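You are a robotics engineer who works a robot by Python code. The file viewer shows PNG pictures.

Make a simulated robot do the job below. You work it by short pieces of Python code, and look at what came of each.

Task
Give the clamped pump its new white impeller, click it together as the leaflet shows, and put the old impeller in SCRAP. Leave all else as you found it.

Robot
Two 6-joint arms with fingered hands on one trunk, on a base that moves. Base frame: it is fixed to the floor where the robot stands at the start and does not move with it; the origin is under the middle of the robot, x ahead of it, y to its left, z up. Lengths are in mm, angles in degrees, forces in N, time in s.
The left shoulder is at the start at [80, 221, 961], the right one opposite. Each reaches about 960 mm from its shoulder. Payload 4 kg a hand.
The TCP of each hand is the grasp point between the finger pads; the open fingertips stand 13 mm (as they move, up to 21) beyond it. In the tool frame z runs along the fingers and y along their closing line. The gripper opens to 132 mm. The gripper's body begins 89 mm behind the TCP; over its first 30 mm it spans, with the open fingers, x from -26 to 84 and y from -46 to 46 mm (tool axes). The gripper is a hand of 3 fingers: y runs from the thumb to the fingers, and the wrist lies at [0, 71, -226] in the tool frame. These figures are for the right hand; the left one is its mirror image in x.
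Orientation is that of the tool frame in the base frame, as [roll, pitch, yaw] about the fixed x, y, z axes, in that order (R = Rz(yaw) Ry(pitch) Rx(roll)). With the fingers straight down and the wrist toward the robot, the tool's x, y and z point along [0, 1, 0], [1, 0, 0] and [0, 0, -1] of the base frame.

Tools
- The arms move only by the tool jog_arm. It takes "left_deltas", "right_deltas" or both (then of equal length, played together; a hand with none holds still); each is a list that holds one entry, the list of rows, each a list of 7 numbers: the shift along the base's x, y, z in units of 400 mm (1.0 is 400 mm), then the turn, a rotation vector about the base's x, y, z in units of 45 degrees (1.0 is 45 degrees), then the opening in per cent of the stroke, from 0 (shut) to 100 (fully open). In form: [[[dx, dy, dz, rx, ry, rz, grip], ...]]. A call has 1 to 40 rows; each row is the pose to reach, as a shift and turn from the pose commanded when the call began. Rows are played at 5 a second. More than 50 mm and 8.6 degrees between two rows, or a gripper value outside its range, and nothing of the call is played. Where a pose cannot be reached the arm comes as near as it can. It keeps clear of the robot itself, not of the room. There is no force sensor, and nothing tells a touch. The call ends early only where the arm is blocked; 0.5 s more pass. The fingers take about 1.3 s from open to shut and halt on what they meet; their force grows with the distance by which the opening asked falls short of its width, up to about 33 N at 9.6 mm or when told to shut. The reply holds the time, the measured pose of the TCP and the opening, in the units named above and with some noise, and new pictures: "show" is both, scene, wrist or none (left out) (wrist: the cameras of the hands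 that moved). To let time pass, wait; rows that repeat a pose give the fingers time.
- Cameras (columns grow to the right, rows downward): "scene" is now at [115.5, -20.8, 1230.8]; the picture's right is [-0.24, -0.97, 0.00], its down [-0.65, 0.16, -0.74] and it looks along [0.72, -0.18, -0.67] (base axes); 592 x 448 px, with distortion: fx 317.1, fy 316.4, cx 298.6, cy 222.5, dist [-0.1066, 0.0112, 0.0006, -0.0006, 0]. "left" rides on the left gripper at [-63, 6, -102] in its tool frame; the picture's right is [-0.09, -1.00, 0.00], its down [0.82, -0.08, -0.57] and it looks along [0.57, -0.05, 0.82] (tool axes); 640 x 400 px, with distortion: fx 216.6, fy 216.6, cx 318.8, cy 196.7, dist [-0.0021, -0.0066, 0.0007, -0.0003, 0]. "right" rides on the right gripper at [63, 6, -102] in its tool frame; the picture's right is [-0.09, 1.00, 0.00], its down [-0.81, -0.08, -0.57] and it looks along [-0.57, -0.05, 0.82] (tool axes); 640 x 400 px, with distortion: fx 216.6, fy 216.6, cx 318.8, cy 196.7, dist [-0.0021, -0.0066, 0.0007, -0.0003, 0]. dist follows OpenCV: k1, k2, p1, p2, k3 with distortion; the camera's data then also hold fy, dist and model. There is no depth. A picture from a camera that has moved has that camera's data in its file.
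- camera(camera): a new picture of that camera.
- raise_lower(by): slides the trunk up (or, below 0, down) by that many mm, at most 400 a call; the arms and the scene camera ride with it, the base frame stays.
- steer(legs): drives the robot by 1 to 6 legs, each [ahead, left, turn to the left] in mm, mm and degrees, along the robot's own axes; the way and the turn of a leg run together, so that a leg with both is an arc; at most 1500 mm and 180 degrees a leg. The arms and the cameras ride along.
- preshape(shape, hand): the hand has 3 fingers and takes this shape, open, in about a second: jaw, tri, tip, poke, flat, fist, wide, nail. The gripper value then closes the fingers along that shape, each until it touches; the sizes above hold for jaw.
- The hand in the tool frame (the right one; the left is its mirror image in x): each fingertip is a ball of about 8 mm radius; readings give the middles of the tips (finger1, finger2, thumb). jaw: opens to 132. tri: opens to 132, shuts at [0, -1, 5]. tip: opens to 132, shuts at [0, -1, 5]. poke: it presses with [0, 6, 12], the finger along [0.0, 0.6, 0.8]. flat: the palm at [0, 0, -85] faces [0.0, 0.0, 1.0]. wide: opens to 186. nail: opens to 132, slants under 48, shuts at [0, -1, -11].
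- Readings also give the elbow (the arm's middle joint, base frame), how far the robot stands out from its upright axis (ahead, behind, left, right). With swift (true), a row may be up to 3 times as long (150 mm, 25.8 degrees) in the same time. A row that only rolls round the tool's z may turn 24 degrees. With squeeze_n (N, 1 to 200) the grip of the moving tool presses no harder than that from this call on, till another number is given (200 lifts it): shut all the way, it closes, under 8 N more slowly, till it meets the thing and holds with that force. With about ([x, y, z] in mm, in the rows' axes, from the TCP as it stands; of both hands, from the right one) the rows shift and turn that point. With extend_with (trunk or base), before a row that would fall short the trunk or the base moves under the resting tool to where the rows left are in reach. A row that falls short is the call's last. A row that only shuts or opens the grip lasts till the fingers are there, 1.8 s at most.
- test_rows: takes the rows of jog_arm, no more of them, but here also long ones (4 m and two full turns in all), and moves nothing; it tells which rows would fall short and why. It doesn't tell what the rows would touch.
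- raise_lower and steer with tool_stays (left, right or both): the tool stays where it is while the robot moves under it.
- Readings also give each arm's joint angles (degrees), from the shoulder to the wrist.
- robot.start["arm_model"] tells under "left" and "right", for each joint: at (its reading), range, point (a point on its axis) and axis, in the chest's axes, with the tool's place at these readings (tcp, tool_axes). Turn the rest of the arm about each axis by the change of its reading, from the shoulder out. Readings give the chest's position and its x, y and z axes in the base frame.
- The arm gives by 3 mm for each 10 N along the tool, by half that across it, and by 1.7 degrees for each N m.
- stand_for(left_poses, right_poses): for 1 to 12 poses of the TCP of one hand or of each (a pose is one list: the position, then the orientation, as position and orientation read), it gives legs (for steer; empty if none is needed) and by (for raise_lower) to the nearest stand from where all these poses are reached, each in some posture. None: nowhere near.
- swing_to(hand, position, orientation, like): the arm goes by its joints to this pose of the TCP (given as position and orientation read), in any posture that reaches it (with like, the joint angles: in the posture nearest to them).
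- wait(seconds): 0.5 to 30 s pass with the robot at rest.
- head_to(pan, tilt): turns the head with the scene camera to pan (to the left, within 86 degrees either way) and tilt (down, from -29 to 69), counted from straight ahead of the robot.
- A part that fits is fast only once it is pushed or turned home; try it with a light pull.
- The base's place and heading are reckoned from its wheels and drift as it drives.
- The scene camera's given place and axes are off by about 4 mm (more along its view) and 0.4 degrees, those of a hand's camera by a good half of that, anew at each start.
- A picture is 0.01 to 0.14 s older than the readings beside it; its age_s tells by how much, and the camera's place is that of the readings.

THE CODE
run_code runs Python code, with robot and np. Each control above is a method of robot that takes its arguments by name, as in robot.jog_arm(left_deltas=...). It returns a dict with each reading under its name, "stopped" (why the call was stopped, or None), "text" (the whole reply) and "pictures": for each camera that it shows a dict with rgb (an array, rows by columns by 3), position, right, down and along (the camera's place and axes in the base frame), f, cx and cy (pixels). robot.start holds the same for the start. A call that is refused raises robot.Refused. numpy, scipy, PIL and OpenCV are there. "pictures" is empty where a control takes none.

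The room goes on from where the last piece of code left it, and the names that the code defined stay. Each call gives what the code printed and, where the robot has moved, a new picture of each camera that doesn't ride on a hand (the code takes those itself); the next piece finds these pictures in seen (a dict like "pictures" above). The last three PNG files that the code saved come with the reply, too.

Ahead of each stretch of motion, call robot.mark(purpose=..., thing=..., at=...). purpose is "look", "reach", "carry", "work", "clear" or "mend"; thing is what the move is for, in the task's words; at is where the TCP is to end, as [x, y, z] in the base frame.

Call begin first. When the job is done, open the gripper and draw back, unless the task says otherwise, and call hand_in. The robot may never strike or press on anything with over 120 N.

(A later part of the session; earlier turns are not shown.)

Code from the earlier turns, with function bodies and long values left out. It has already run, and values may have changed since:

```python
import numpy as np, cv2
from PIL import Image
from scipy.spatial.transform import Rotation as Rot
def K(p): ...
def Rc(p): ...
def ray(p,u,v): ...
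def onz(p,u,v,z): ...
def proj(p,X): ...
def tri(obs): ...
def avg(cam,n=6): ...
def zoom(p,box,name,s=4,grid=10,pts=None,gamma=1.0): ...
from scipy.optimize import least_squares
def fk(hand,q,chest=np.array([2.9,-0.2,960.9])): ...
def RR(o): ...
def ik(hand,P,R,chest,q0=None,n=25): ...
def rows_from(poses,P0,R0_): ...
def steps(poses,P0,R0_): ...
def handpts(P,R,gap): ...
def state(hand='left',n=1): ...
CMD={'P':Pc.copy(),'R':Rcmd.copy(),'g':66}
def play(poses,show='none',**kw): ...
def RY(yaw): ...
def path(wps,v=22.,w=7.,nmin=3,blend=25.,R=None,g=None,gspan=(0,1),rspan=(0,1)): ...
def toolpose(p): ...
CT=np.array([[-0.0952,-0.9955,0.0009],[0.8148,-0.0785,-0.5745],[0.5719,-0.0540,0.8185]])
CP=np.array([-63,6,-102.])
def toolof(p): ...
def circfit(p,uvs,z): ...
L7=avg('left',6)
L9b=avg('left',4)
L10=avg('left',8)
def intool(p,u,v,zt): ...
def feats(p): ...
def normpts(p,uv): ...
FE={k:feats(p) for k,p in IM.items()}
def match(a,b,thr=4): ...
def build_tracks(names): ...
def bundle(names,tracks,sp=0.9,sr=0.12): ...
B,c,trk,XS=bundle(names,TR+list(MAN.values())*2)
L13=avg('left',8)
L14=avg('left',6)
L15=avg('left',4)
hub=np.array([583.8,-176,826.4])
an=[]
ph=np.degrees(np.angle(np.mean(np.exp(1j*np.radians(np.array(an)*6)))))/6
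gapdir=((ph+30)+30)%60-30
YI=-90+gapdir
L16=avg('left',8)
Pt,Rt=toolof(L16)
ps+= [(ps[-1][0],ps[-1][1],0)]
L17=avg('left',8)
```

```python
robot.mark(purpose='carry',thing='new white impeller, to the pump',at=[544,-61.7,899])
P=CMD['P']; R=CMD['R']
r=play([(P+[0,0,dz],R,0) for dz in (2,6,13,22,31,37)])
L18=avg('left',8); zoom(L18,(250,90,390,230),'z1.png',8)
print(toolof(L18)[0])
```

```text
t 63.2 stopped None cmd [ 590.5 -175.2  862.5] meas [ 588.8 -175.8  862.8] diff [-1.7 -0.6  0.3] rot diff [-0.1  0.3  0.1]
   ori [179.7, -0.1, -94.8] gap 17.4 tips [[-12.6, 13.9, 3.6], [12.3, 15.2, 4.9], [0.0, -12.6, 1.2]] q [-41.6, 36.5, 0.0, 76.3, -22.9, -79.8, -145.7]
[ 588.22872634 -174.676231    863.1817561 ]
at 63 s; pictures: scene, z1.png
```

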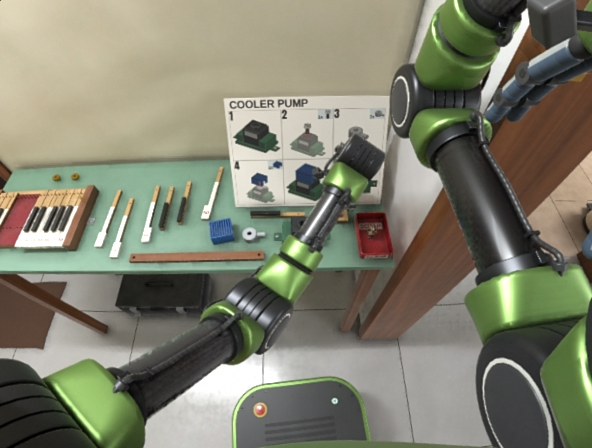

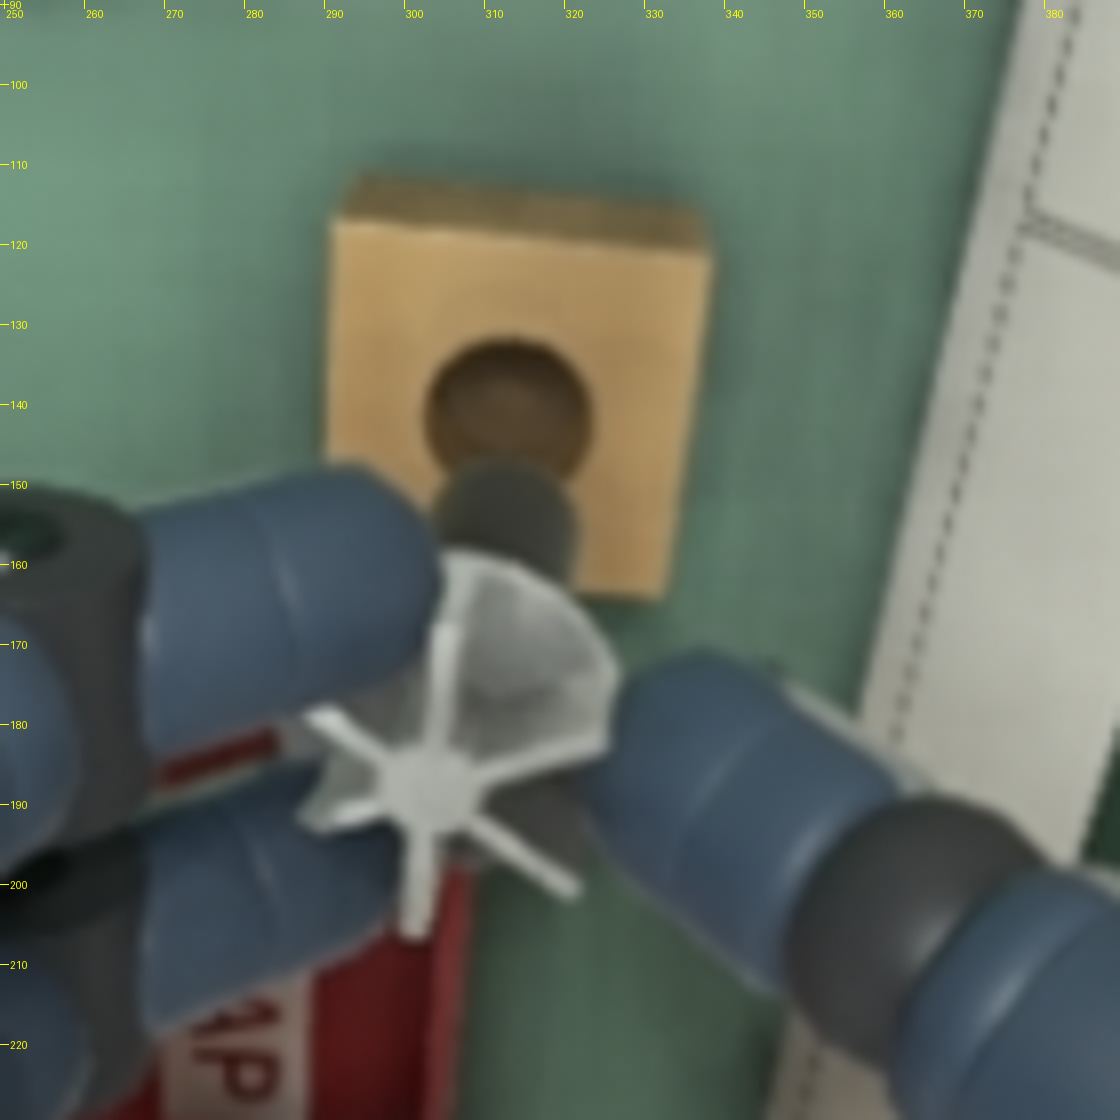

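```python
def camtool(p):
    q=dict(p); q['position']=CP.copy(); Rm=Rot.from_matrix(CT).as_matrix(); q['right'],q['down'],q['along']=Rm; return q
CTp=camtool(L18)
def circ3(c,Rm,rad,z,n=200):
    t=np.linspace(0,2*np.pi,n); return c+np.c_[rad*np.cos(t),rad*np.sin(t),np.full(n,z)]@Rm.T
def dcurve(uv,pts):
    out=[]
    for p in pts:
        a=uv[:-1];b=uv[1:];d=b-a;t=np.clip(((p-a)*d).sum(1)/(d*d).sum(1),0,1);out.append(np.linalg.norm(a+d*t[:,None]-p,axis=1).min())
    return out
def fitimp(hub,tips,disc,mag,L=41.,RV=13.2,RM=7.0,HD=10.5,ph0=0):
    def f(x):
        c=x[:3];Rm=Rot.from_rotvec(np.radians([x[3],x[4],0])).as_matrix(); e=list(proj(CTp,c)[0]-hub)
        for k,uv in tips.items():
            a=np.radians(x[5]+60*k); e+=list(proj(CTp,c+Rm@[RV*np.cos(a),RV*np.sin(a),0])[0]-uv)
        e+=dcurve(proj(CTp,circ3(c,Rm,13.3,HD)),np.array(disc,float)); e+=dcurve(proj(CTp,circ3(c,Rm,RM,L)),np.array(mag,float))
        return np.array(e)
    s=least_squares(f,[0,5,0,3,0,ph0]); x=s.x; Rm=Rot.from_rotvec(np.radians([x[3],x[4],0])).as_matrix()
    print('L',L,'hub',x[:3].round(1),'tilt',x[3:].round(1),'bottom',(x[:3]+Rm@[0,0,L]).round(1),'rms',np.sqrt(np.mean(s.fun**2)).round(2))
    return x,Rm
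for L in (38,41,44):
    fitimp((303,188.3),{0:(301.3,206.8),-1:(321.5,201),-2:(325.5,182.5),3:(305.3,167.3)},[(307,158.2),(315,160.3),(322,165.5),(326.5,174)],[(313,147.2),(306,150),(319.5,150),(321.7,156)],L=L)
print('in block')
for L in (38,41,44):
    fitimp((307.6,187.2),{0:(306,206.8),-1:(326.7,199.7),-2:(330.3,181),3:(310.3,165.5)},[(311,157.5),(303.5,158.3),(322,161.3),(330.5,173)],np.zeros((0,2)),L=L)
print('old')
for L in (38,41,44):
    fitimp((310,184.7),{0:(311.3,203.8),-1:(330.7,194.3),-2:(332.5,174)},[(312,155),(303,156.5),(322,158),(330,165),(313,195)],[(316.3,145.3),(308,149.5),(324,149),(326.7,155)],L=L)
```

```text
L 38 hub [ 2.6  8.6 -1.3] tilt [ 6.2 -2.8  2.3] bottom [ 0.8  4.5 36.4] rms 0.43
L 41 hub [ 2.9  8.6 -0.8] tilt [ 5.9 -1.1  2.5] bottom [ 2.2  4.4 40. ] rms 0.36
L 44 hub [ 3.2  8.6 -0.3] tilt [5.6 0.4 2.6] bottom [ 3.5  4.3 43.5] rms 0.37
in block
L 38 hub [ 2.1  6.  -0.8] tilt [3.1 1.7 1.8] bottom [ 3.2  3.9 37.1] rms 0.4
L 41 hub [ 2.1  6.  -0.8] tilt [3.1 1.7 1.8] bottom [ 3.3  3.7 40.1] rms 0.4
L 44 hub [ 2.1  6.  -0.8] tilt [3.1 1.7 1.8] bottom [ 3.4  3.6 43.1] rms 0.4
old
L 38 hub [ 0.8  4.7 -0.1] tilt [ 4.3 -1.3 -7.4] bottom [-0.1  1.9 37.7] rms 0.7
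L 41 hub [1.  4.6 0.6] tilt [ 4.1  0.3 -6.9] bottom [ 1.3  1.7 41.5] rms 0.57
L 44 hub [1.2 4.6 1.1] tilt [ 4.   1.7 -6.4] bottom [ 2.6  1.5 45. ] rms 0.5
at 63 s; pictures: none, as the robot has not moved
```

```python
AX=np.array([538.7,-60.6]); OFF=np.array([-1.8,0.9,0.8])
Rimp=Rot.from_rotvec(np.radians([5.8,-0.4,0])).as_matrix(); hubT=np.array([3.0,8.6,-0.6]); LI=42.5
Rn=RY(-95.2)@Rimp.T
tipT=hubT+Rimp@[0,0,LI]
Pgo=np.array([*AX,847+8])-Rn@tipT-OFF
print(Pgo,Rot.from_matrix(Rn).as_euler('xyz',degrees=True))
robot.mark(purpose='carry',thing='new white impeller, to the pump',at=Pgo.tolist())
ps=path([[585,-165,912],[Pgo[0],Pgo[1],912],Pgo],R=Rn,blend=[35,12],rspan=(.1,.8),v=20)
print(np.array([p[0] for p in ps]).round(0))
r=play(ps)
L19=avg('left',8); zoom(L19,(250,90,390,230),'z1.png',8,gamma=.7)
print(toolof(L19)[0])
```

```text
[549.2305597  -59.28946639 895.21310105] [174.19990596  -0.39931718 -95.17977105]
[[ 589. -173.  872.]
 [ 588. -170.  884.]
 [ 585. -164.  898.]
 [ 581. -151.  908.]
 [ 575. -135.  912.]
 [ 569. -117.  912.]
 [ 563. -100.  912.]
 [ 557.  -83.  912.]
 [ 552.  -69.  912.]
 [ 549.  -60.  905.]
 [ 549.  -59.  895.]]
t 65.8 stopped None cmd [549.2 -59.3 895.2] meas [547.3 -59.2 896.3] diff [-1.9  0.1  1.1] rot diff [ 0.1 -0.   0.1]
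   ori [174.2, -0.3, -95.1] gap 16.6 tips [[-11.8, 12.3, 4.5], [12.0, 14.2, 3.5], [0.3, -15.4, 3.1]] q [-33.2, 26.8, 0.0, 100.3, -15.2, -95.7, -157.7]
[548.00348836 -58.57788321 896.58203013]
at 66 s; pictures: scene, z1.png
```

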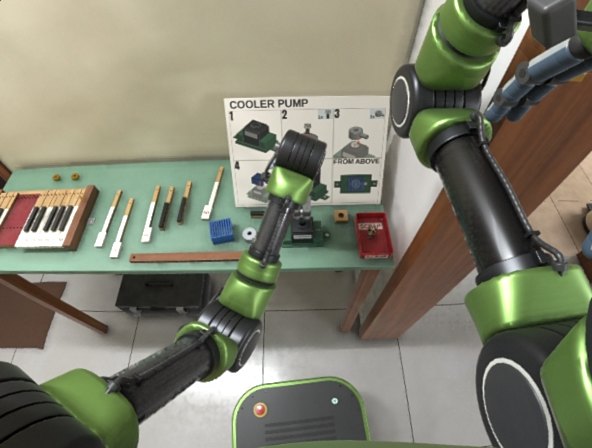

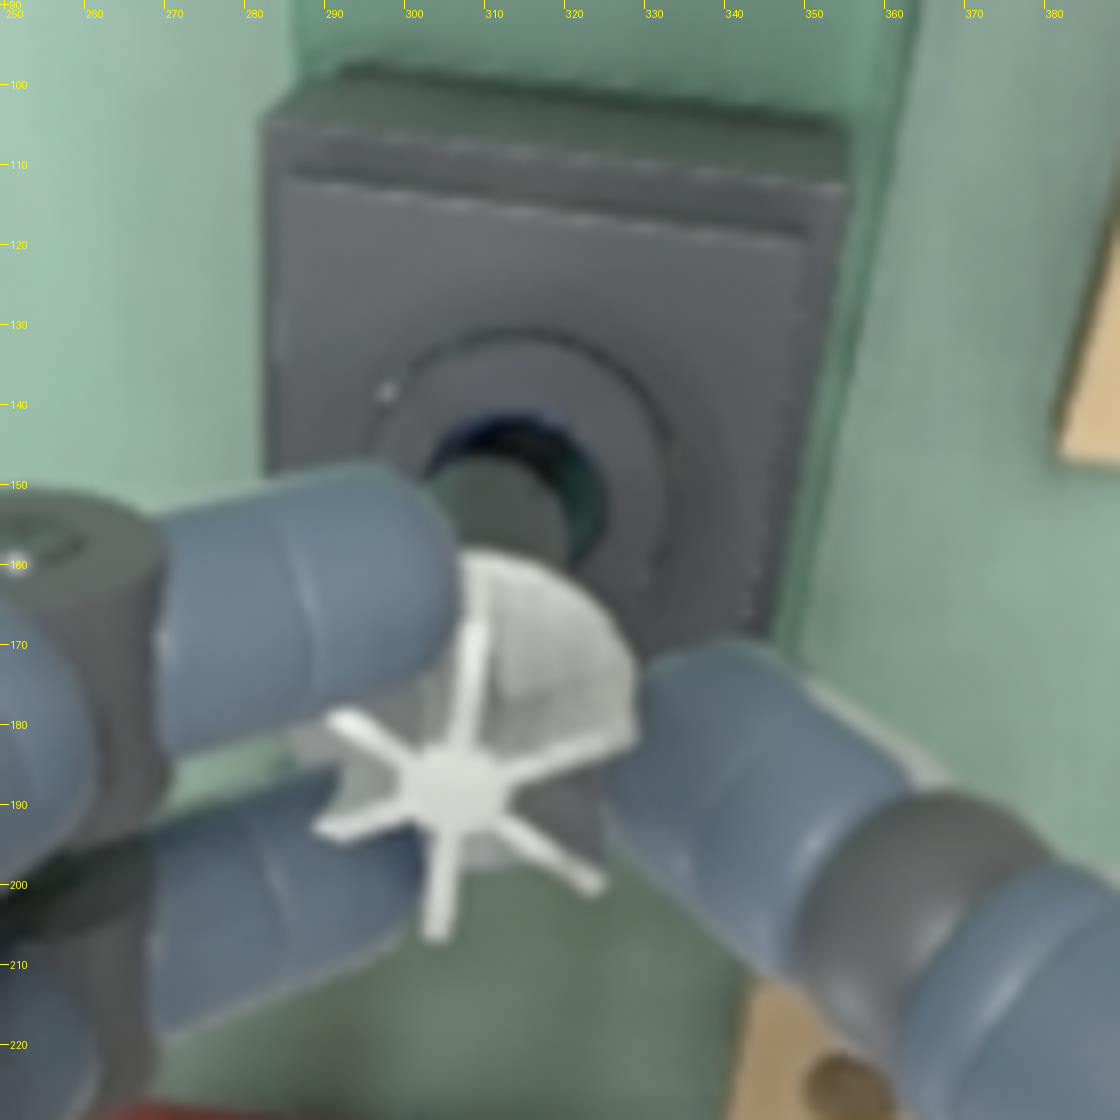

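```python
# map of 3-D points with descriptors, for locating new hand pictures
MAPX=[];MAPD=[]
for t,X in zip(trk,XS):
    for a,uv in t.items():
        d=np.linalg.norm(FE[a][0]-np.array(uv),axis=1); i=d.argmin()
        if d[i]<1e-3: MAPX.append(X); MAPD.append(FE[a][1][i])
MAPX=np.array(MAPX); MAPD=np.array(MAPD)
def locate(p):
    uv,de=feats(p); pr=proj(p,MAPX); obs={}
    for i in range(len(uv)):
        near=np.where(np.linalg.norm(pr-uv[i],axis=1)<5)[0]
        if len(near)==0: continue
        dd=np.linalg.norm(MAPD[near]-de[i],axis=1); j=dd.argmin()
        if dd[j]<170: obs[i]=near[j]
    I=list(obs); X=MAPX[[obs[i] for i in I]]; n=normpts(p,uv[I]); R0=Rot.from_matrix(Rc(p))
    def f(x):
        Y=(X-p['position']-x[:3])@(Rot.from_rotvec(np.radians(x[3:]))*R0).as_matrix().T
        return np.r_[((Y[:,:2]/Y[:,2:]-n)*216.6/.3).ravel(),x[:3]/1.0,x[3:]/.12]
    s=least_squares(f,np.zeros(6),loss='soft_l1'); x=s.x
    q=dict(p); q['position']=p['position']+x[:3]; q['right'],q['down'],q['along']=(Rot.from_rotvec(np.radians(x[3:]))*R0).as_matrix()
    print('located with',len(I),'pts; corr',x.round(2),'med px',(np.median(np.abs(s.fun[:-6]))*.3).round(2),'tool',toolof(q)[0].round(1),'tool-cmd',(toolof(q)[0]-CMD['P']).round(1))
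    return q
B19=locate(L19); B14=locate(L14); B13=locate(L13)
print('well L14',circfit(B14,[(302.8,142),(325.3,142.5),(314,132.5),(306,135.5),(322,135),(305,149)],847))
print('well L19',circfit(B19,[(325.5,152),(314,141),(307,143),(322,144.3),(303,149),(322,159.7)],847))
Pt,Rt=toolof(B19)
for L in (39,42,45):
    x,Rm=fitimp((306.3,188.3),{0:(304,207.2),-1:(324.7,200.5),-2:(329,181.7),3:(309,167)},[(310,158.2),(318,160.3),(325,165.5),(329,174)],[(310,146),(304,148.7),(317,148.7),(320.3,156)],L=L)
    print('   world hub',(Pt+Rt@x[:3]).round(1),'tip',(Pt+Rt@(x[:3]+Rm@[0,0,L])).round(1))
zoom(L19,(280,125,345,215),'z1.png',12,gamma=.6)
```

```text
located with 85 pts; corr [-0.68  0.17  0.84  0.01 -0.04  0.11] med px 0.23 tool [547.4 -58.4 897.4] tool-cmd [-1.8  0.9  2.2]
located with 96 pts; corr [ 0.63 -0.17 -1.55  0.06 -0.   -0.04] med px 0.23 tool [542.6 -61.1 908.9] tool-cmd [-6.6 -1.8 13.7]
located with 108 pts; corr [ 0.2  -0.51  0.9  -0.03 -0.08  0.06] med px 0.17 tool [541.3 -61.6 859.1] tool-cmd [ -7.9  -2.3 -36.1]
well L14 (array([538.8, -61.5]), np.float64(8.9), array([ 0.1, -0.1, -0.2, -0. ,  0.2, -0.1]))
well L19 (array([538.7, -61.2]), np.float64(8.6), array([ 0., -0., -0.,  0.,  0., -0.]))
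L 39 hub [ 1.7  6.9 -2.5] tilt [ 1.3 -2.4  2.8] bottom [ 0.1  6.  36.4] rms 0.33
   world hub [540.7 -59.5 900.6] tip [537.8 -57.9 861.8]
L 42 hub [ 2.   6.8 -1.9] tilt [ 1.3 -0.8  2.9] bottom [ 1.5  5.8 40. ] rms 0.25
   world hub [540.7 -59.8 900. ] tip [537.5 -59.3 858.2]
L 45 hub [ 2.3  6.8 -1.5] tilt [1.3 0.7 3. ] bottom [ 2.8  5.7 43.5] rms 0.27
   world hub [540.6 -60.  899.6] tip [537.1 -60.6 854.7]
at 66 s; pictures: z1.png
```

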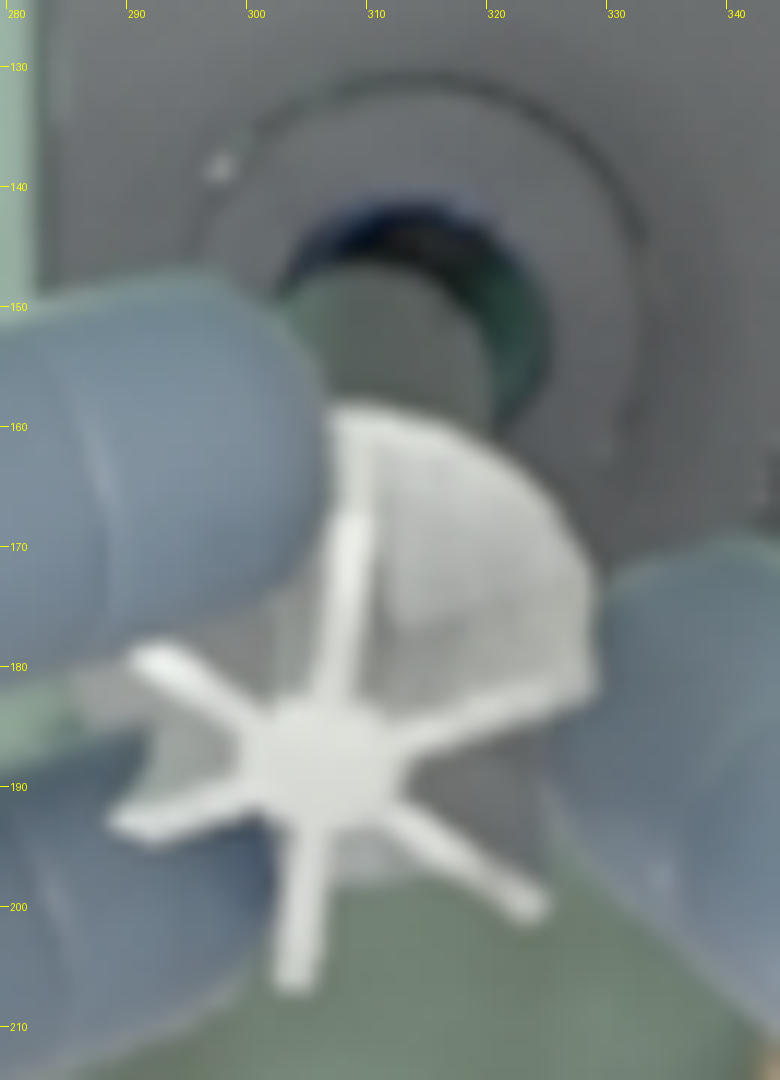

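```python
AX=np.array([538.7,-61.0])
def aim(xfit,L,tipz,Bp):
    Rimp=Rot.from_rotvec(np.radians([xfit[3],xfit[4],0])).as_matrix(); tipT=xfit[:3]+Rimp@[0,0,L]
    Rn=RY(-95.2)@Rimp.T; off=toolof(Bp)[0]-CMD['P']
    return np.array([*AX,tipz])-Rn@tipT-off,Rn
xf=np.array([2.1,6.8,-1.8,1.5,-0.3,3])
Pgo,Rn=aim(xf,43,849.5,B19); print(Pgo)
robot.mark(purpose='carry',thing='new white impeller, into the well',at=Pgo.tolist())
r=play(path([Pgo],R=Rn,nmin=3))
L20=avg('left',8); zoom(L20,(280,125,345,215),'z1.png',12,gamma=.6)
B20=locate(L20)
```

```text
[547.43741464 -60.4034905  888.30874079]
t 66.7 stopped None cmd [547.4 -60.4 888.3] meas [545.6 -59.6 889.6] diff [-1.8  0.8  1.3] rot diff [0.1 0.2 0.1]
   ori [178.3, -0.2, -95.1] gap 16.6 tips [[-11.8, 12.3, 4.5], [12.0, 14.2, 3.5], [0.3, -15.4, 3.1]] q [-34.3, 24.0, 0.0, 102.8, -17.5, -91.9, -156.9]
located with 111 pts; corr [-0.21 -0.55  0.19 -0.06  0.11  0.21] med px 0.24 tool [546.  -59.6 890.7] tool-cmd [-1.5  0.8  2.4]
at 67 s; pictures: scene, z1.png
```

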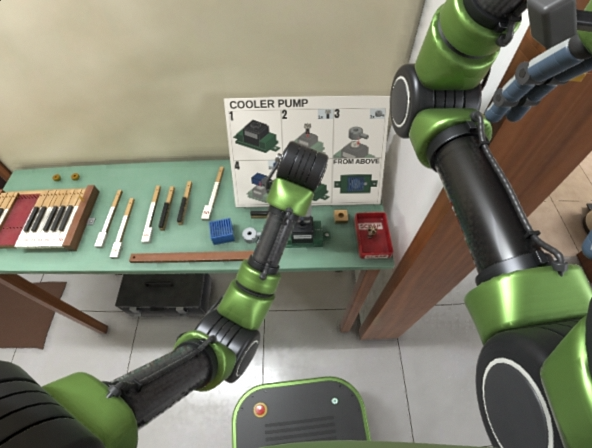

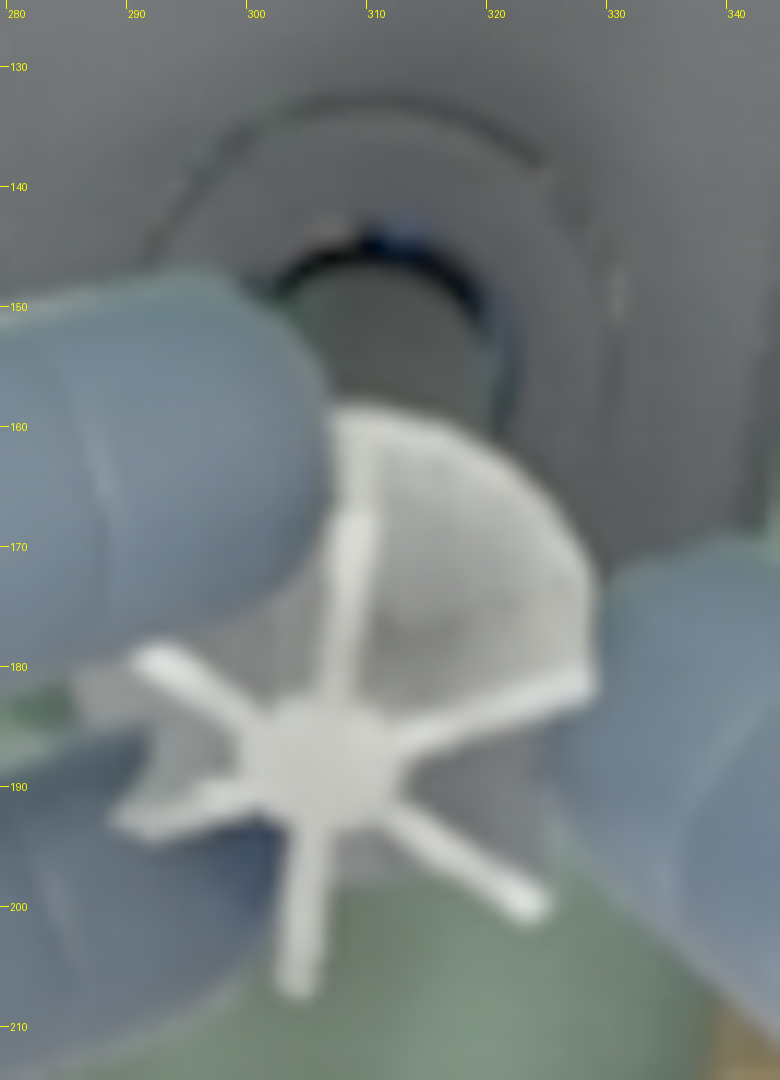

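```python
P=CMD['P']; R=CMD['R']
robot.mark(purpose='carry',thing='new white impeller, into the well',at=(P+[0,-0.2,-31.5]).tolist())
r=play([(P+[0,-0.2,-dz],R,0) for dz in (2.5,6,11,17,23,27.5,30,31.5)])
L21=avg('left',8); zoom(L21,(250,100,390,230),'z1.png',8,gamma=.7)
B21=locate(L21)
```

```text
t 68.7 stopped None cmd [547.4 -60.6 856.8] meas [546.  -59.6 858.3] diff [-1.4  1.   1.5] rot diff [0.  0.1 0.1]
   ori [178.4, -0.3, -95.1] gap 16.6 tips [[-11.8, 12.3, 4.5], [12.0, 14.2, 3.5], [0.3, -15.4, 3.1]] q [-34.4, 21.8, 0.0, 100.5, -17.5, -87.5, -155.4]
located with 103 pts; corr [-0.05  0.16  0.34 -0.01  0.08  0.03] med px 0.22 tool [545.4 -60.1 859.5] tool-cmd [-2.   0.5  2.7]
at 69 s; pictures: scene, z1.png
```

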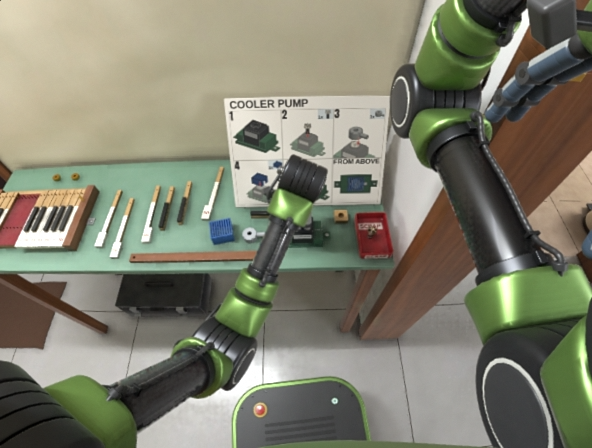

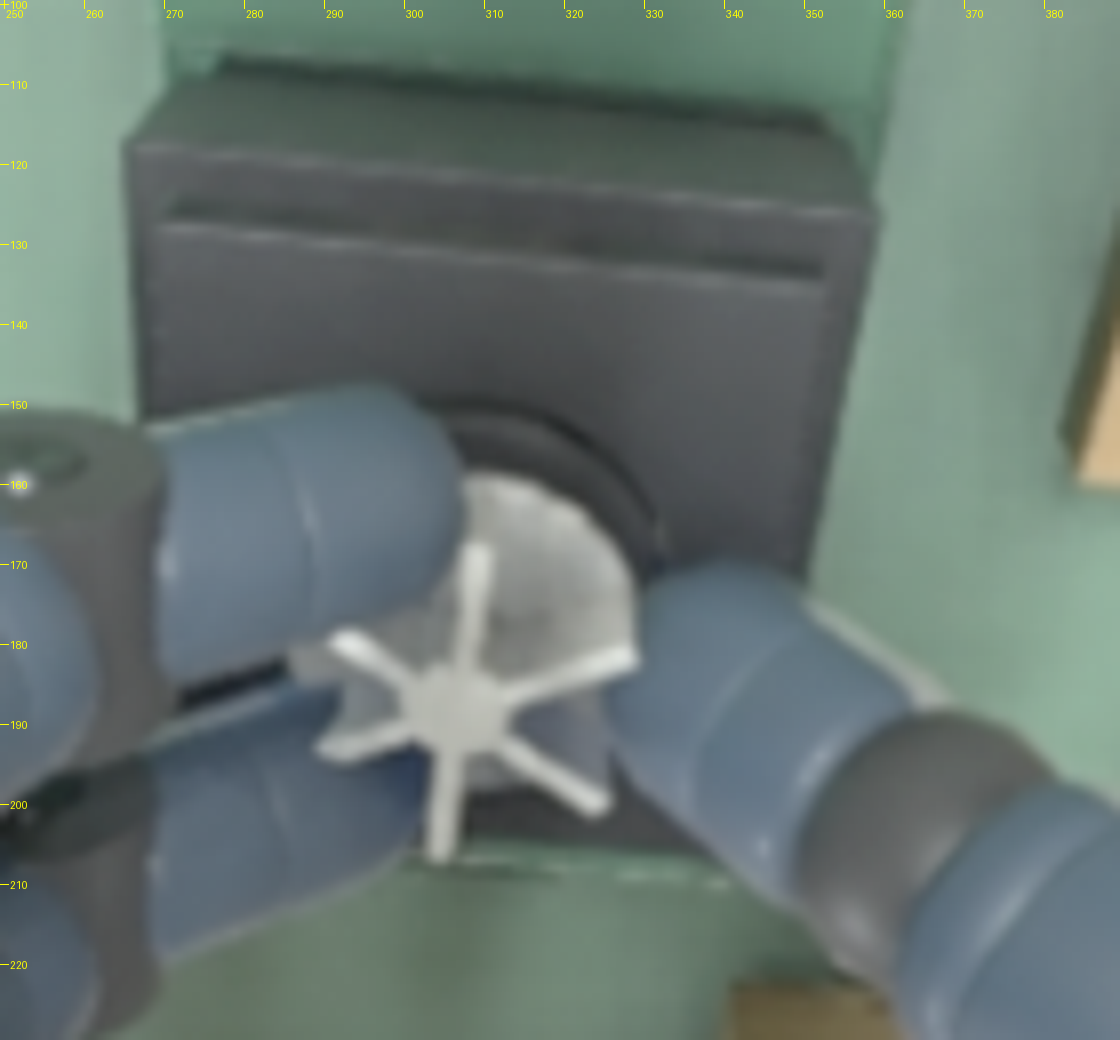

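```python
P=CMD['P']; R=CMD['R']
robot.mark(purpose='work',thing='new white impeller: press it home',at=(P+[0,0.3,-3.5]).tolist())
r=play([(P+[0,0.3,-dz],R,0) for dz in (1.8,3.5)])
L22=avg('left',8); zoom(L22,(250,100,390,230),'z1.png',8,gamma=.7)
B22=locate(L22)
```

```text
t 69.4 stopped None cmd [547.4 -60.3 853.3] meas [546.  -59.5 858.2] diff [-1.4  0.8  4.9] rot diff [0.  0.1 0.1]
   ori [178.4, -0.3, -95.1] gap 16.5 tips [[-11.8, 12.3, 4.5], [12.0, 14.2, 3.5], [0.3, -15.4, 3.1]] q [-34.3, 21.8, 0.0, 100.3, -17.4, -87.3, -155.4]
located with 106 pts; corr [ 0.01  0.17  0.33 -0.01  0.09  0.03] med px 0.18 tool [545.4 -60.1 859.5] tool-cmd [-2.   0.3  6.2]
at 69 s; pictures: scene, z1.png
```

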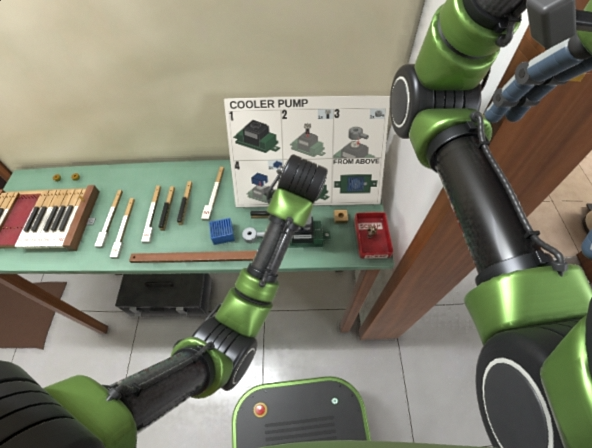

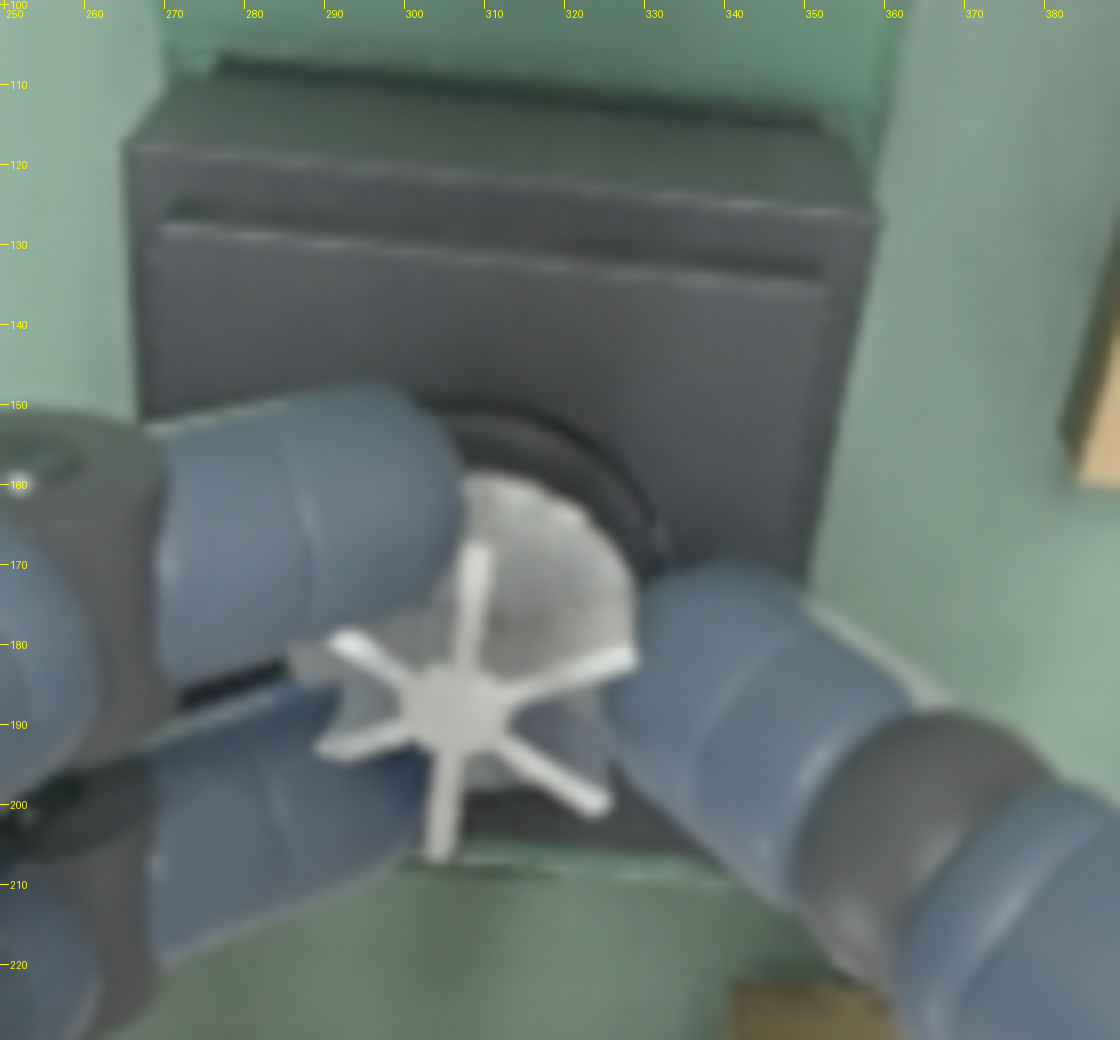

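```python
P=CMD['P']; R=CMD['R']
robot.mark(purpose='clear',thing='new white impeller',at=[545,-61,882])
P1=P+[0,0,4.2]
ps=[(P1,R,0),(P1,R,32)]
r=play(ps)
r=play(path([[545,-61,882]],R=RY(-95.2),g=40,v=14))
L23=avg('left',8); zoom(L23,(270,100,370,200),'z1.png',10,gamma=.7); zoom(L10,(270,100,370,200),'z2.png',10,gamma=.7)
B23=locate(L23)
```

```text
t 70.9 stopped None cmd [547.4 -60.3 857.5] meas [545.9 -59.  858.4] diff [-1.5  1.3  0.9] rot diff [0.1 0.2 0.1]
   ori [178.3, -0.2, -95.1] gap 41.1 tips [[-12.7, 30.2, 4.8], [11.9, 29.4, 5.4], [0.3, -30.2, 4.2]] q [-34.4, 21.7, 0.0, 100.5, -17.5, -87.4, -155.5]
t 72.0 stopped None cmd [545. -61. 882.] meas [544.  -61.7 881.7] diff [-1.  -0.7 -0.3] rot diff [-0.1  0.3 -0. ]
   ori [179.7, -0.1, -95.2] gap 52.1 tips [[-12.1, 33.6, 4.8], [11.7, 33.4, 5.3], [-0.3, -34.3, 4.0]] q [-34.9, 22.4, 0.0, 103.6, -18.5, -89.9, -156.2]
located with 117 pts; corr [ 0.17  0.14  0.17  0.02 -0.05 -0.03] med px 0.18 tool [543.4 -60.4 883. ] tool-cmd [-1.6  0.6  1. ]
at 72 s; pictures: scene, z1.png, z2.png
```

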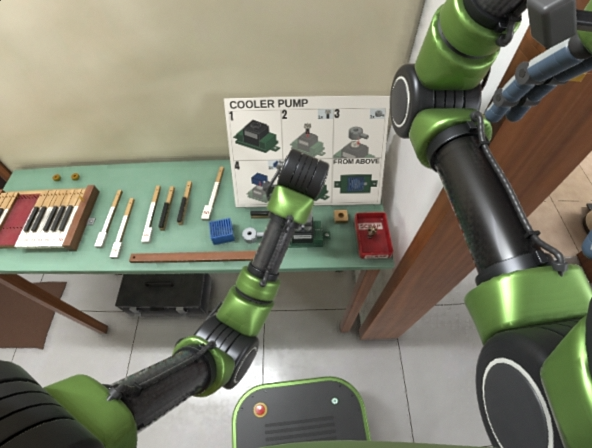

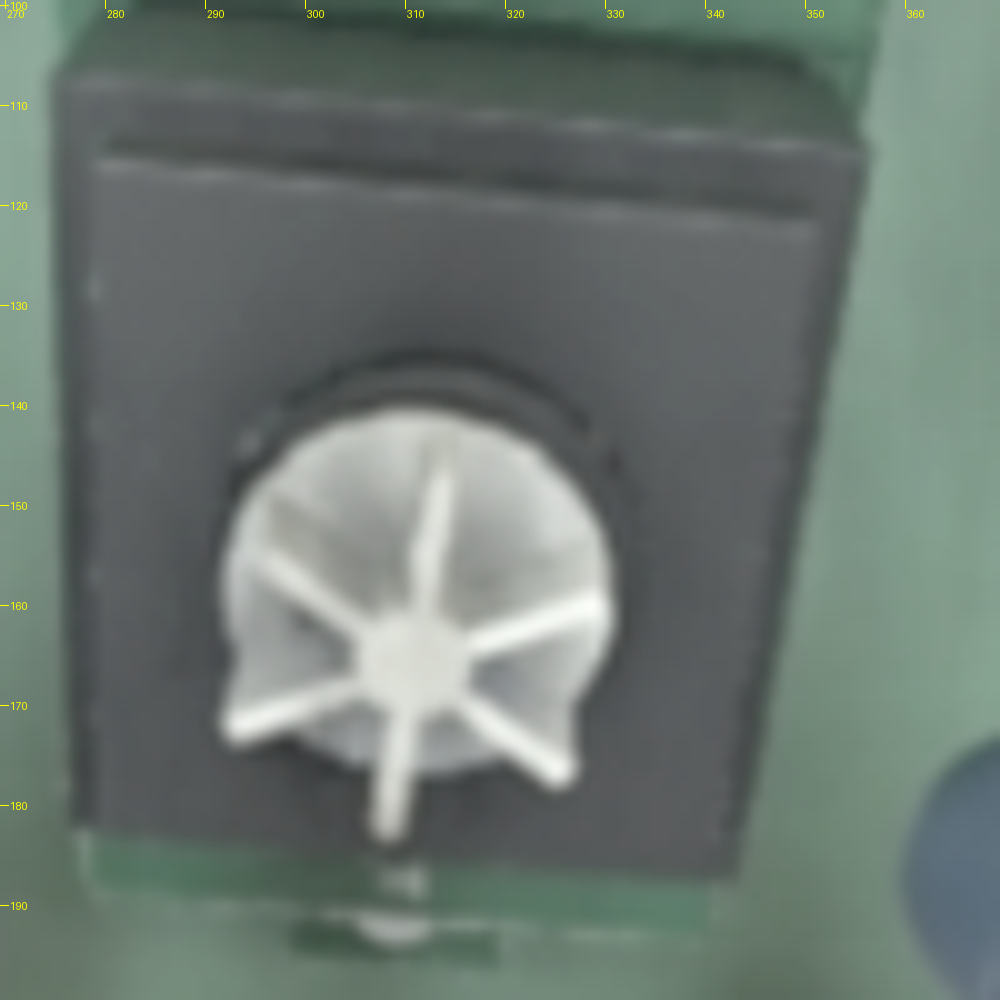

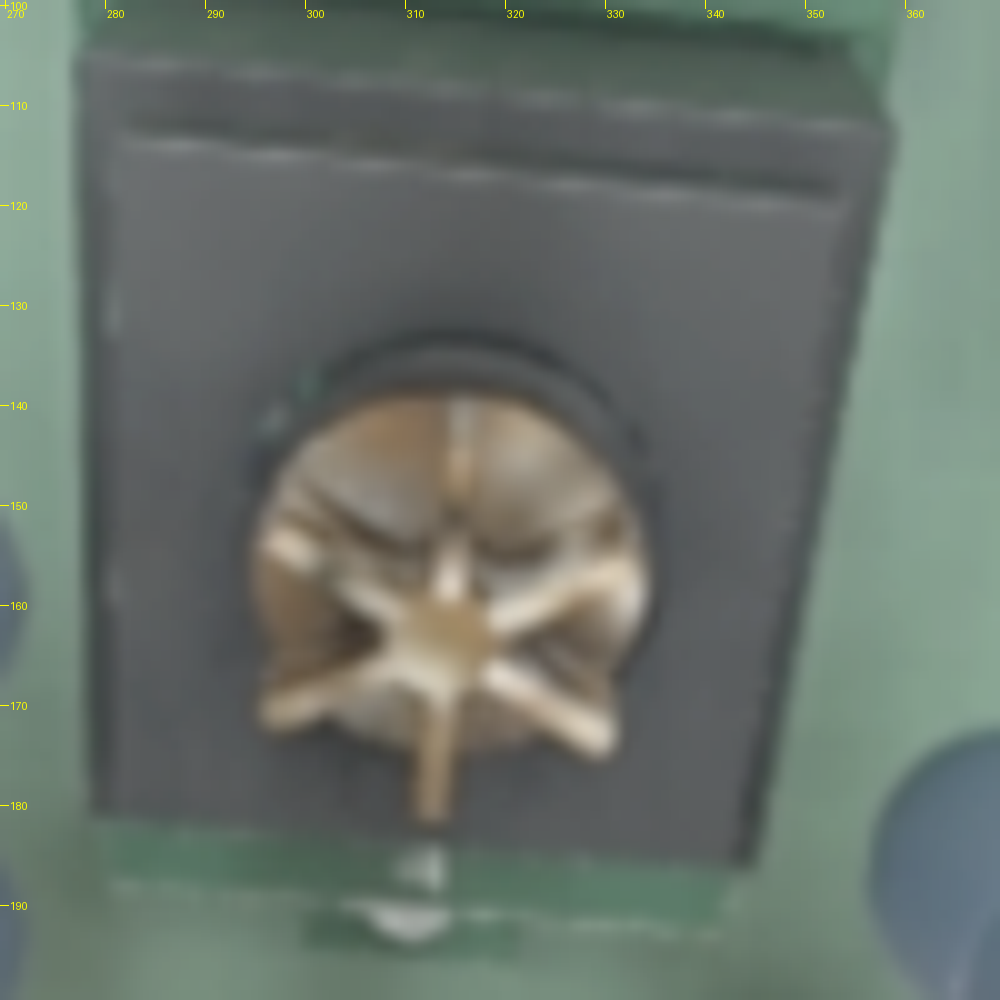

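```python
print('new hub',onz(B23,310.8,165.5,860).round(1),'old hub',onz(B['L10'],314,163.3,860).round(1))
Xh=onz(L9b,310.3,186.3,802); print('housing parked',Xh.round(1), intool(L9b,310.3,186.3,-6.5).round(1))
robot.mark(purpose='reach',thing='grey impeller housing',at=[558,76,797.5])
ps=path([[556,60,884],[558,76,824]],R=RY(-92),blend=45,rspan=(0,.7),v=26,g=46)
print(np.array([p[0] for p in ps]).round(0))
r=play(ps)
L24=avg('left',8); zoom(L24,(240,90,400,250),'z1.png',7)
B24=locate(L24)
```

```text
new hub [538.1 -60.5 860. ] old hub [538.6 -60.2 860. ]
housing parked [552.1  79.7 802. ] [-2.4  4.7 -6.5]
[[546. -49. 882.]
 [548. -31. 882.]
 [550. -10. 883.]
 [552.  12. 883.]
 [554.  36. 881.]
 [556.  56. 870.]
 [557.  67. 852.]
 [558.  73. 836.]
 [558.  76. 824.]]
t 74.3 stopped None cmd [558.  76. 824.] meas [555.5  77.1 824.7] diff [-2.5  1.1  0.7] rot diff [-0.3  0.4 -0. ]
   ori [179.6, -0.3, -92.0] gap 59.2 tips [[-12.1, 38.0, 5.1], [11.5, 38.4, 5.7], [0.0, -38.8, 4.1]] q [-19.0, 11.7, 0.0, 108.7, -10.6, -81.9, -165.1]
Traceback (most recent call last):
  File "code57", line 9, in <module>
    B24=locate(L24)
  File "code52", line 16, in locate
    I=list(obs); X=MAPX[[obs[i] for i in I]]; n=normpts(p,uv[I]); R0=Rot.from_matrix(Rc(p))
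                                                ~~~~~~~^^^^^^^^^
  File "code38", line 12, in normpts
    def normpts(p,uv): return cv2.undistortPointsIter(np.array(uv,float).reshape(-1,1,2),K(p),np.array(p['dist'],float),None,None,(3,50,1e-9))[:,0]
                              ~~~~~~~~~~~~~~~~~~~~~~~^^^^^^^^^^^^^^^^^^^^^^^^^^^^^^^^^^^^^^^^^^^^^^^^^^^^^^^^^^^^^^^^^^^^^^^^^^^^^^^^^^^^^^^^^
cv2.error: OpenCV(4.12.0) /io/opencv/modules/calib3d/src/undistort.dispatch.cpp:347: error: (-215:Assertion failed) CV_IS_MAT(_src) && CV_IS_MAT(_dst) && (_src->rows == 1 || _src->cols == 1) && (_dst->rows == 1 || _dst->cols == 1) && _src->cols + _src->rows - 1 == _dst->rows + _dst->cols - 1 && (CV_MAT_TYPE(_src->type) == CV_32FC2 || CV_MAT_TYPE(_src->type) == CV_64FC2) && (CV_MAT_TYPE(_dst->type) == CV_32FC2 || CV_MAT_TYPE(_dst->type) == CV_64FC2) in function 'cvUndistortPointsInternal'
at 74 s; pictures: scene, z1.png
```

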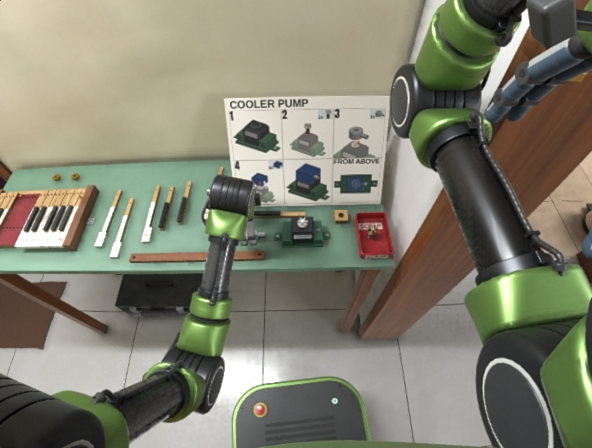

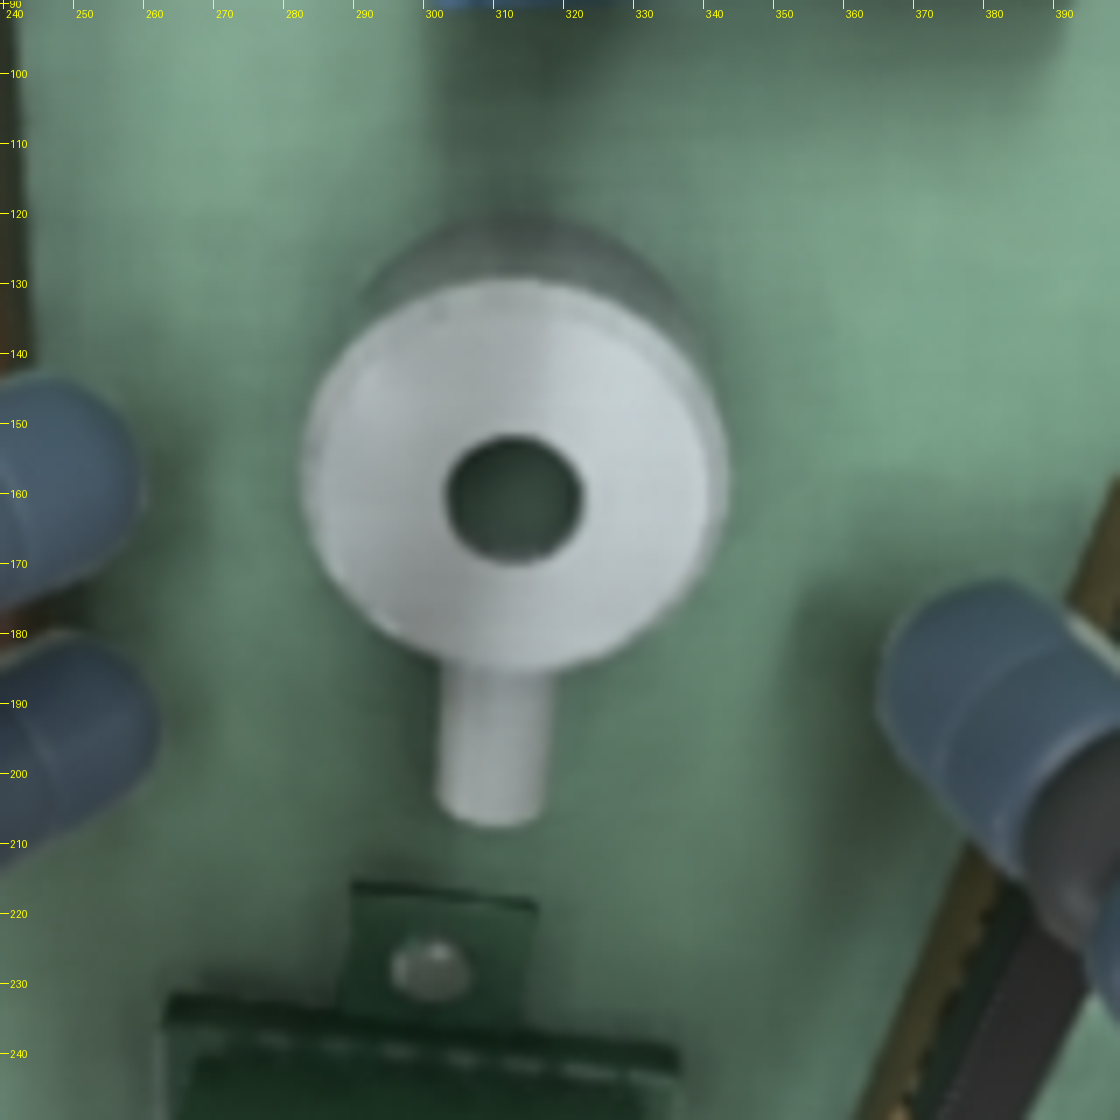

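```python
Pt,Rt=toolof(L24); print(Pt)
print('ref',circfit(B['L6'],[(287.3,162),(349.7,162),(318,134.2),(300,139.7),(338,140.3),(297,182.5),(337,184),(320,189.7)],863.5)[:2], onz(B['L6'],318.5,165.6,863.5).round(1))
def spout(p,uv,c,z): 
    d=onz(p,*uv,z)[:2]-c; return round(np.degrees(np.arctan2(d[1],d[0])),1), round(np.linalg.norm(d),1)
print('spout ref',spout(B['L6'],(313.8,206),np.array([538.5,-60.4]),855))
for z in (800,802,804):
    cf=circfit(L24,[(282.3,157),(343.8,157.5),(313,129),(295,134.5),(332,134.5),(292,177),(333,178.3),(314,185.5)],z); X=np.r_[cf[0],z]
    print(z,cf[:2],(Rt.T@(X-Pt)).round(1),'spout',spout(L24,(309.7,202),cf[0],z-8.5))
print('tab',onz(L24,289.5,216,784),onz(L24,316.3,218.8,784))
```

```text
[555.93010691  78.24379735 826.54835461]
ref (array([538.5, -60.4]), np.float64(19.5)) [538.6 -61.4 863.5]
spout ref (np.float64(-94.9), np.float64(40.1))
800 (array([551.9,  80.5]), np.float64(19.8)) [-2.3  4.  26.6] spout (np.float64(-91.5), np.float64(41.0))
802 (array([552. ,  81.4]), np.float64(19.5)) [-3.2  3.9 24.5] spout (np.float64(-91.6), np.float64(40.4))
804 (array([552. ,  82.4]), np.float64(19.2)) [-4.1  4.  22.5] spout (np.float64(-91.6), np.float64(39.9))
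tab [533.66140769  17.52153984 784.        ] [557.16831433  15.79932452 784.        ]
at 74 s; pictures: none, as the robot has not moved
```

```python
robot.mark(purpose='reach',thing='grey impeller housing',at=[558.3,79.1,797.2])
ps=path([[558.3,79.1,797.2]],v=13,g=42)
ps+= [(ps[-1][0],ps[-1][1],0)]
r=play(ps,squeeze_n=200)
L25=avg('left',8); zoom(L25,(240,110,400,260),'z1.png',7)
print(toolof(L25)[0])
```

```text
t 77.0 stopped None cmd [558.3  79.1 797.2] meas [557.5  80.1 798.7] diff [-0.8  1.   1.5] rot diff [-0.3  0.4 -0. ]
   ori [179.6, -0.3, -92.0] gap 32.8 tips [[-11.9, 23.6, 4.3], [11.8, 22.2, 5.0], [0.0, -23.0, 3.4]] q [-18.7, 10.1, 0.0, 106.2, -10.6, -77.7, -164.6]
[556.27890019  78.82257061 800.61964458]
at 77 s; pictures: scene, z1.png
```

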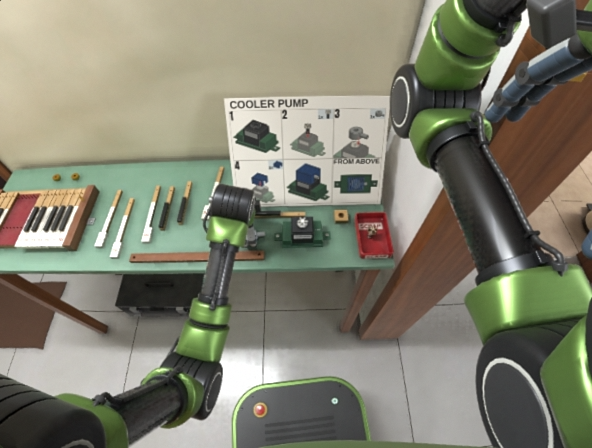

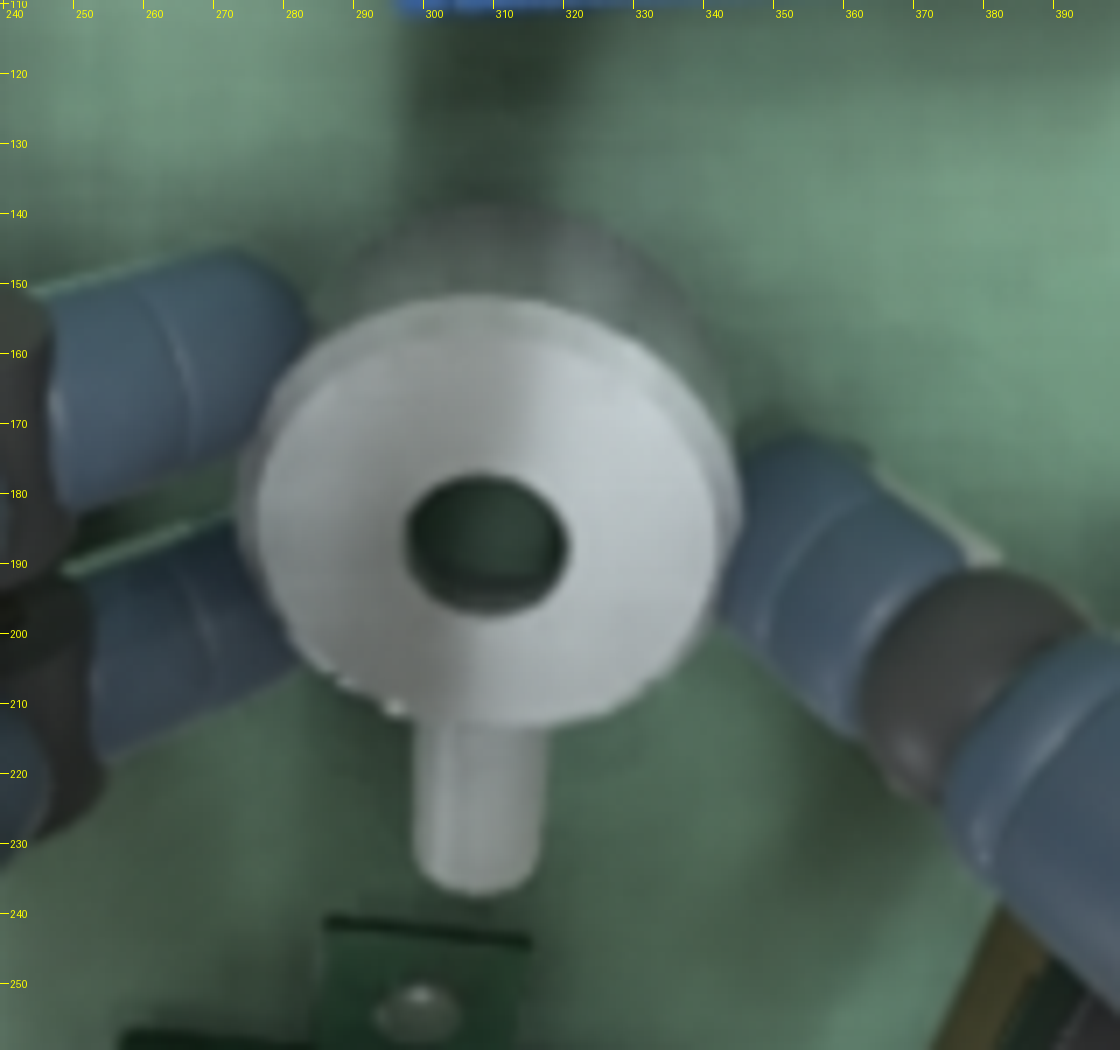

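```python
Pgo=np.array([545,-61.3,881])
robot.mark(purpose='carry',thing='grey impeller housing, onto the pump',at=Pgo.tolist())
ps=path([[558,77,895],[545,-61.3,895],Pgo],R=RY(-95.3),blend=[50,12],rspan=(.2,.9),v=25)
print(np.array([p[0] for p in ps]).round(0))
r=play(ps)
L26=avg('left',8); zoom(L26,(255,95,375,245),'z1.png',8,gamma=.8); zoom(L7,(255,95,375,245),'z2.png',8,gamma=.8)
B26=locate(L26)
```

```text
[[558.  79. 809.]
 [558.  79. 825.]
 [558.  78. 843.]
 [558.  75. 864.]
 [557.  64. 884.]
 [555.  43. 894.]
 [553.  19. 895.]
 [550.  -4. 895.]
 [548. -25. 895.]
 [547. -43. 895.]
 [545. -58. 892.]
 [545. -61. 881.]]
t 79.9 stopped None cmd [545.  -61.3 881. ] meas [543.3 -61.3 881.7] diff [-1.7  0.   0.7] rot diff [-0.4 -0.2  0.1]
   ori [-179.8, -0.4, -95.2] gap 32.9 tips [[-11.9, 23.6, 4.3], [11.8, 22.2, 5.0], [0.0, -23.0, 3.4]] q [-35.1, 22.3, 0.0, 103.7, -18.6, -89.7, -156.1]
located with 129 pts; corr [ 0.08  0.3   1.46 -0.12 -0.01  0.07] med px 0.17 tool [543.1 -61.  883.7] tool-cmd [-1.9  0.3  2.7]
at 80 s; pictures: scene, z1.png, z2.png
```

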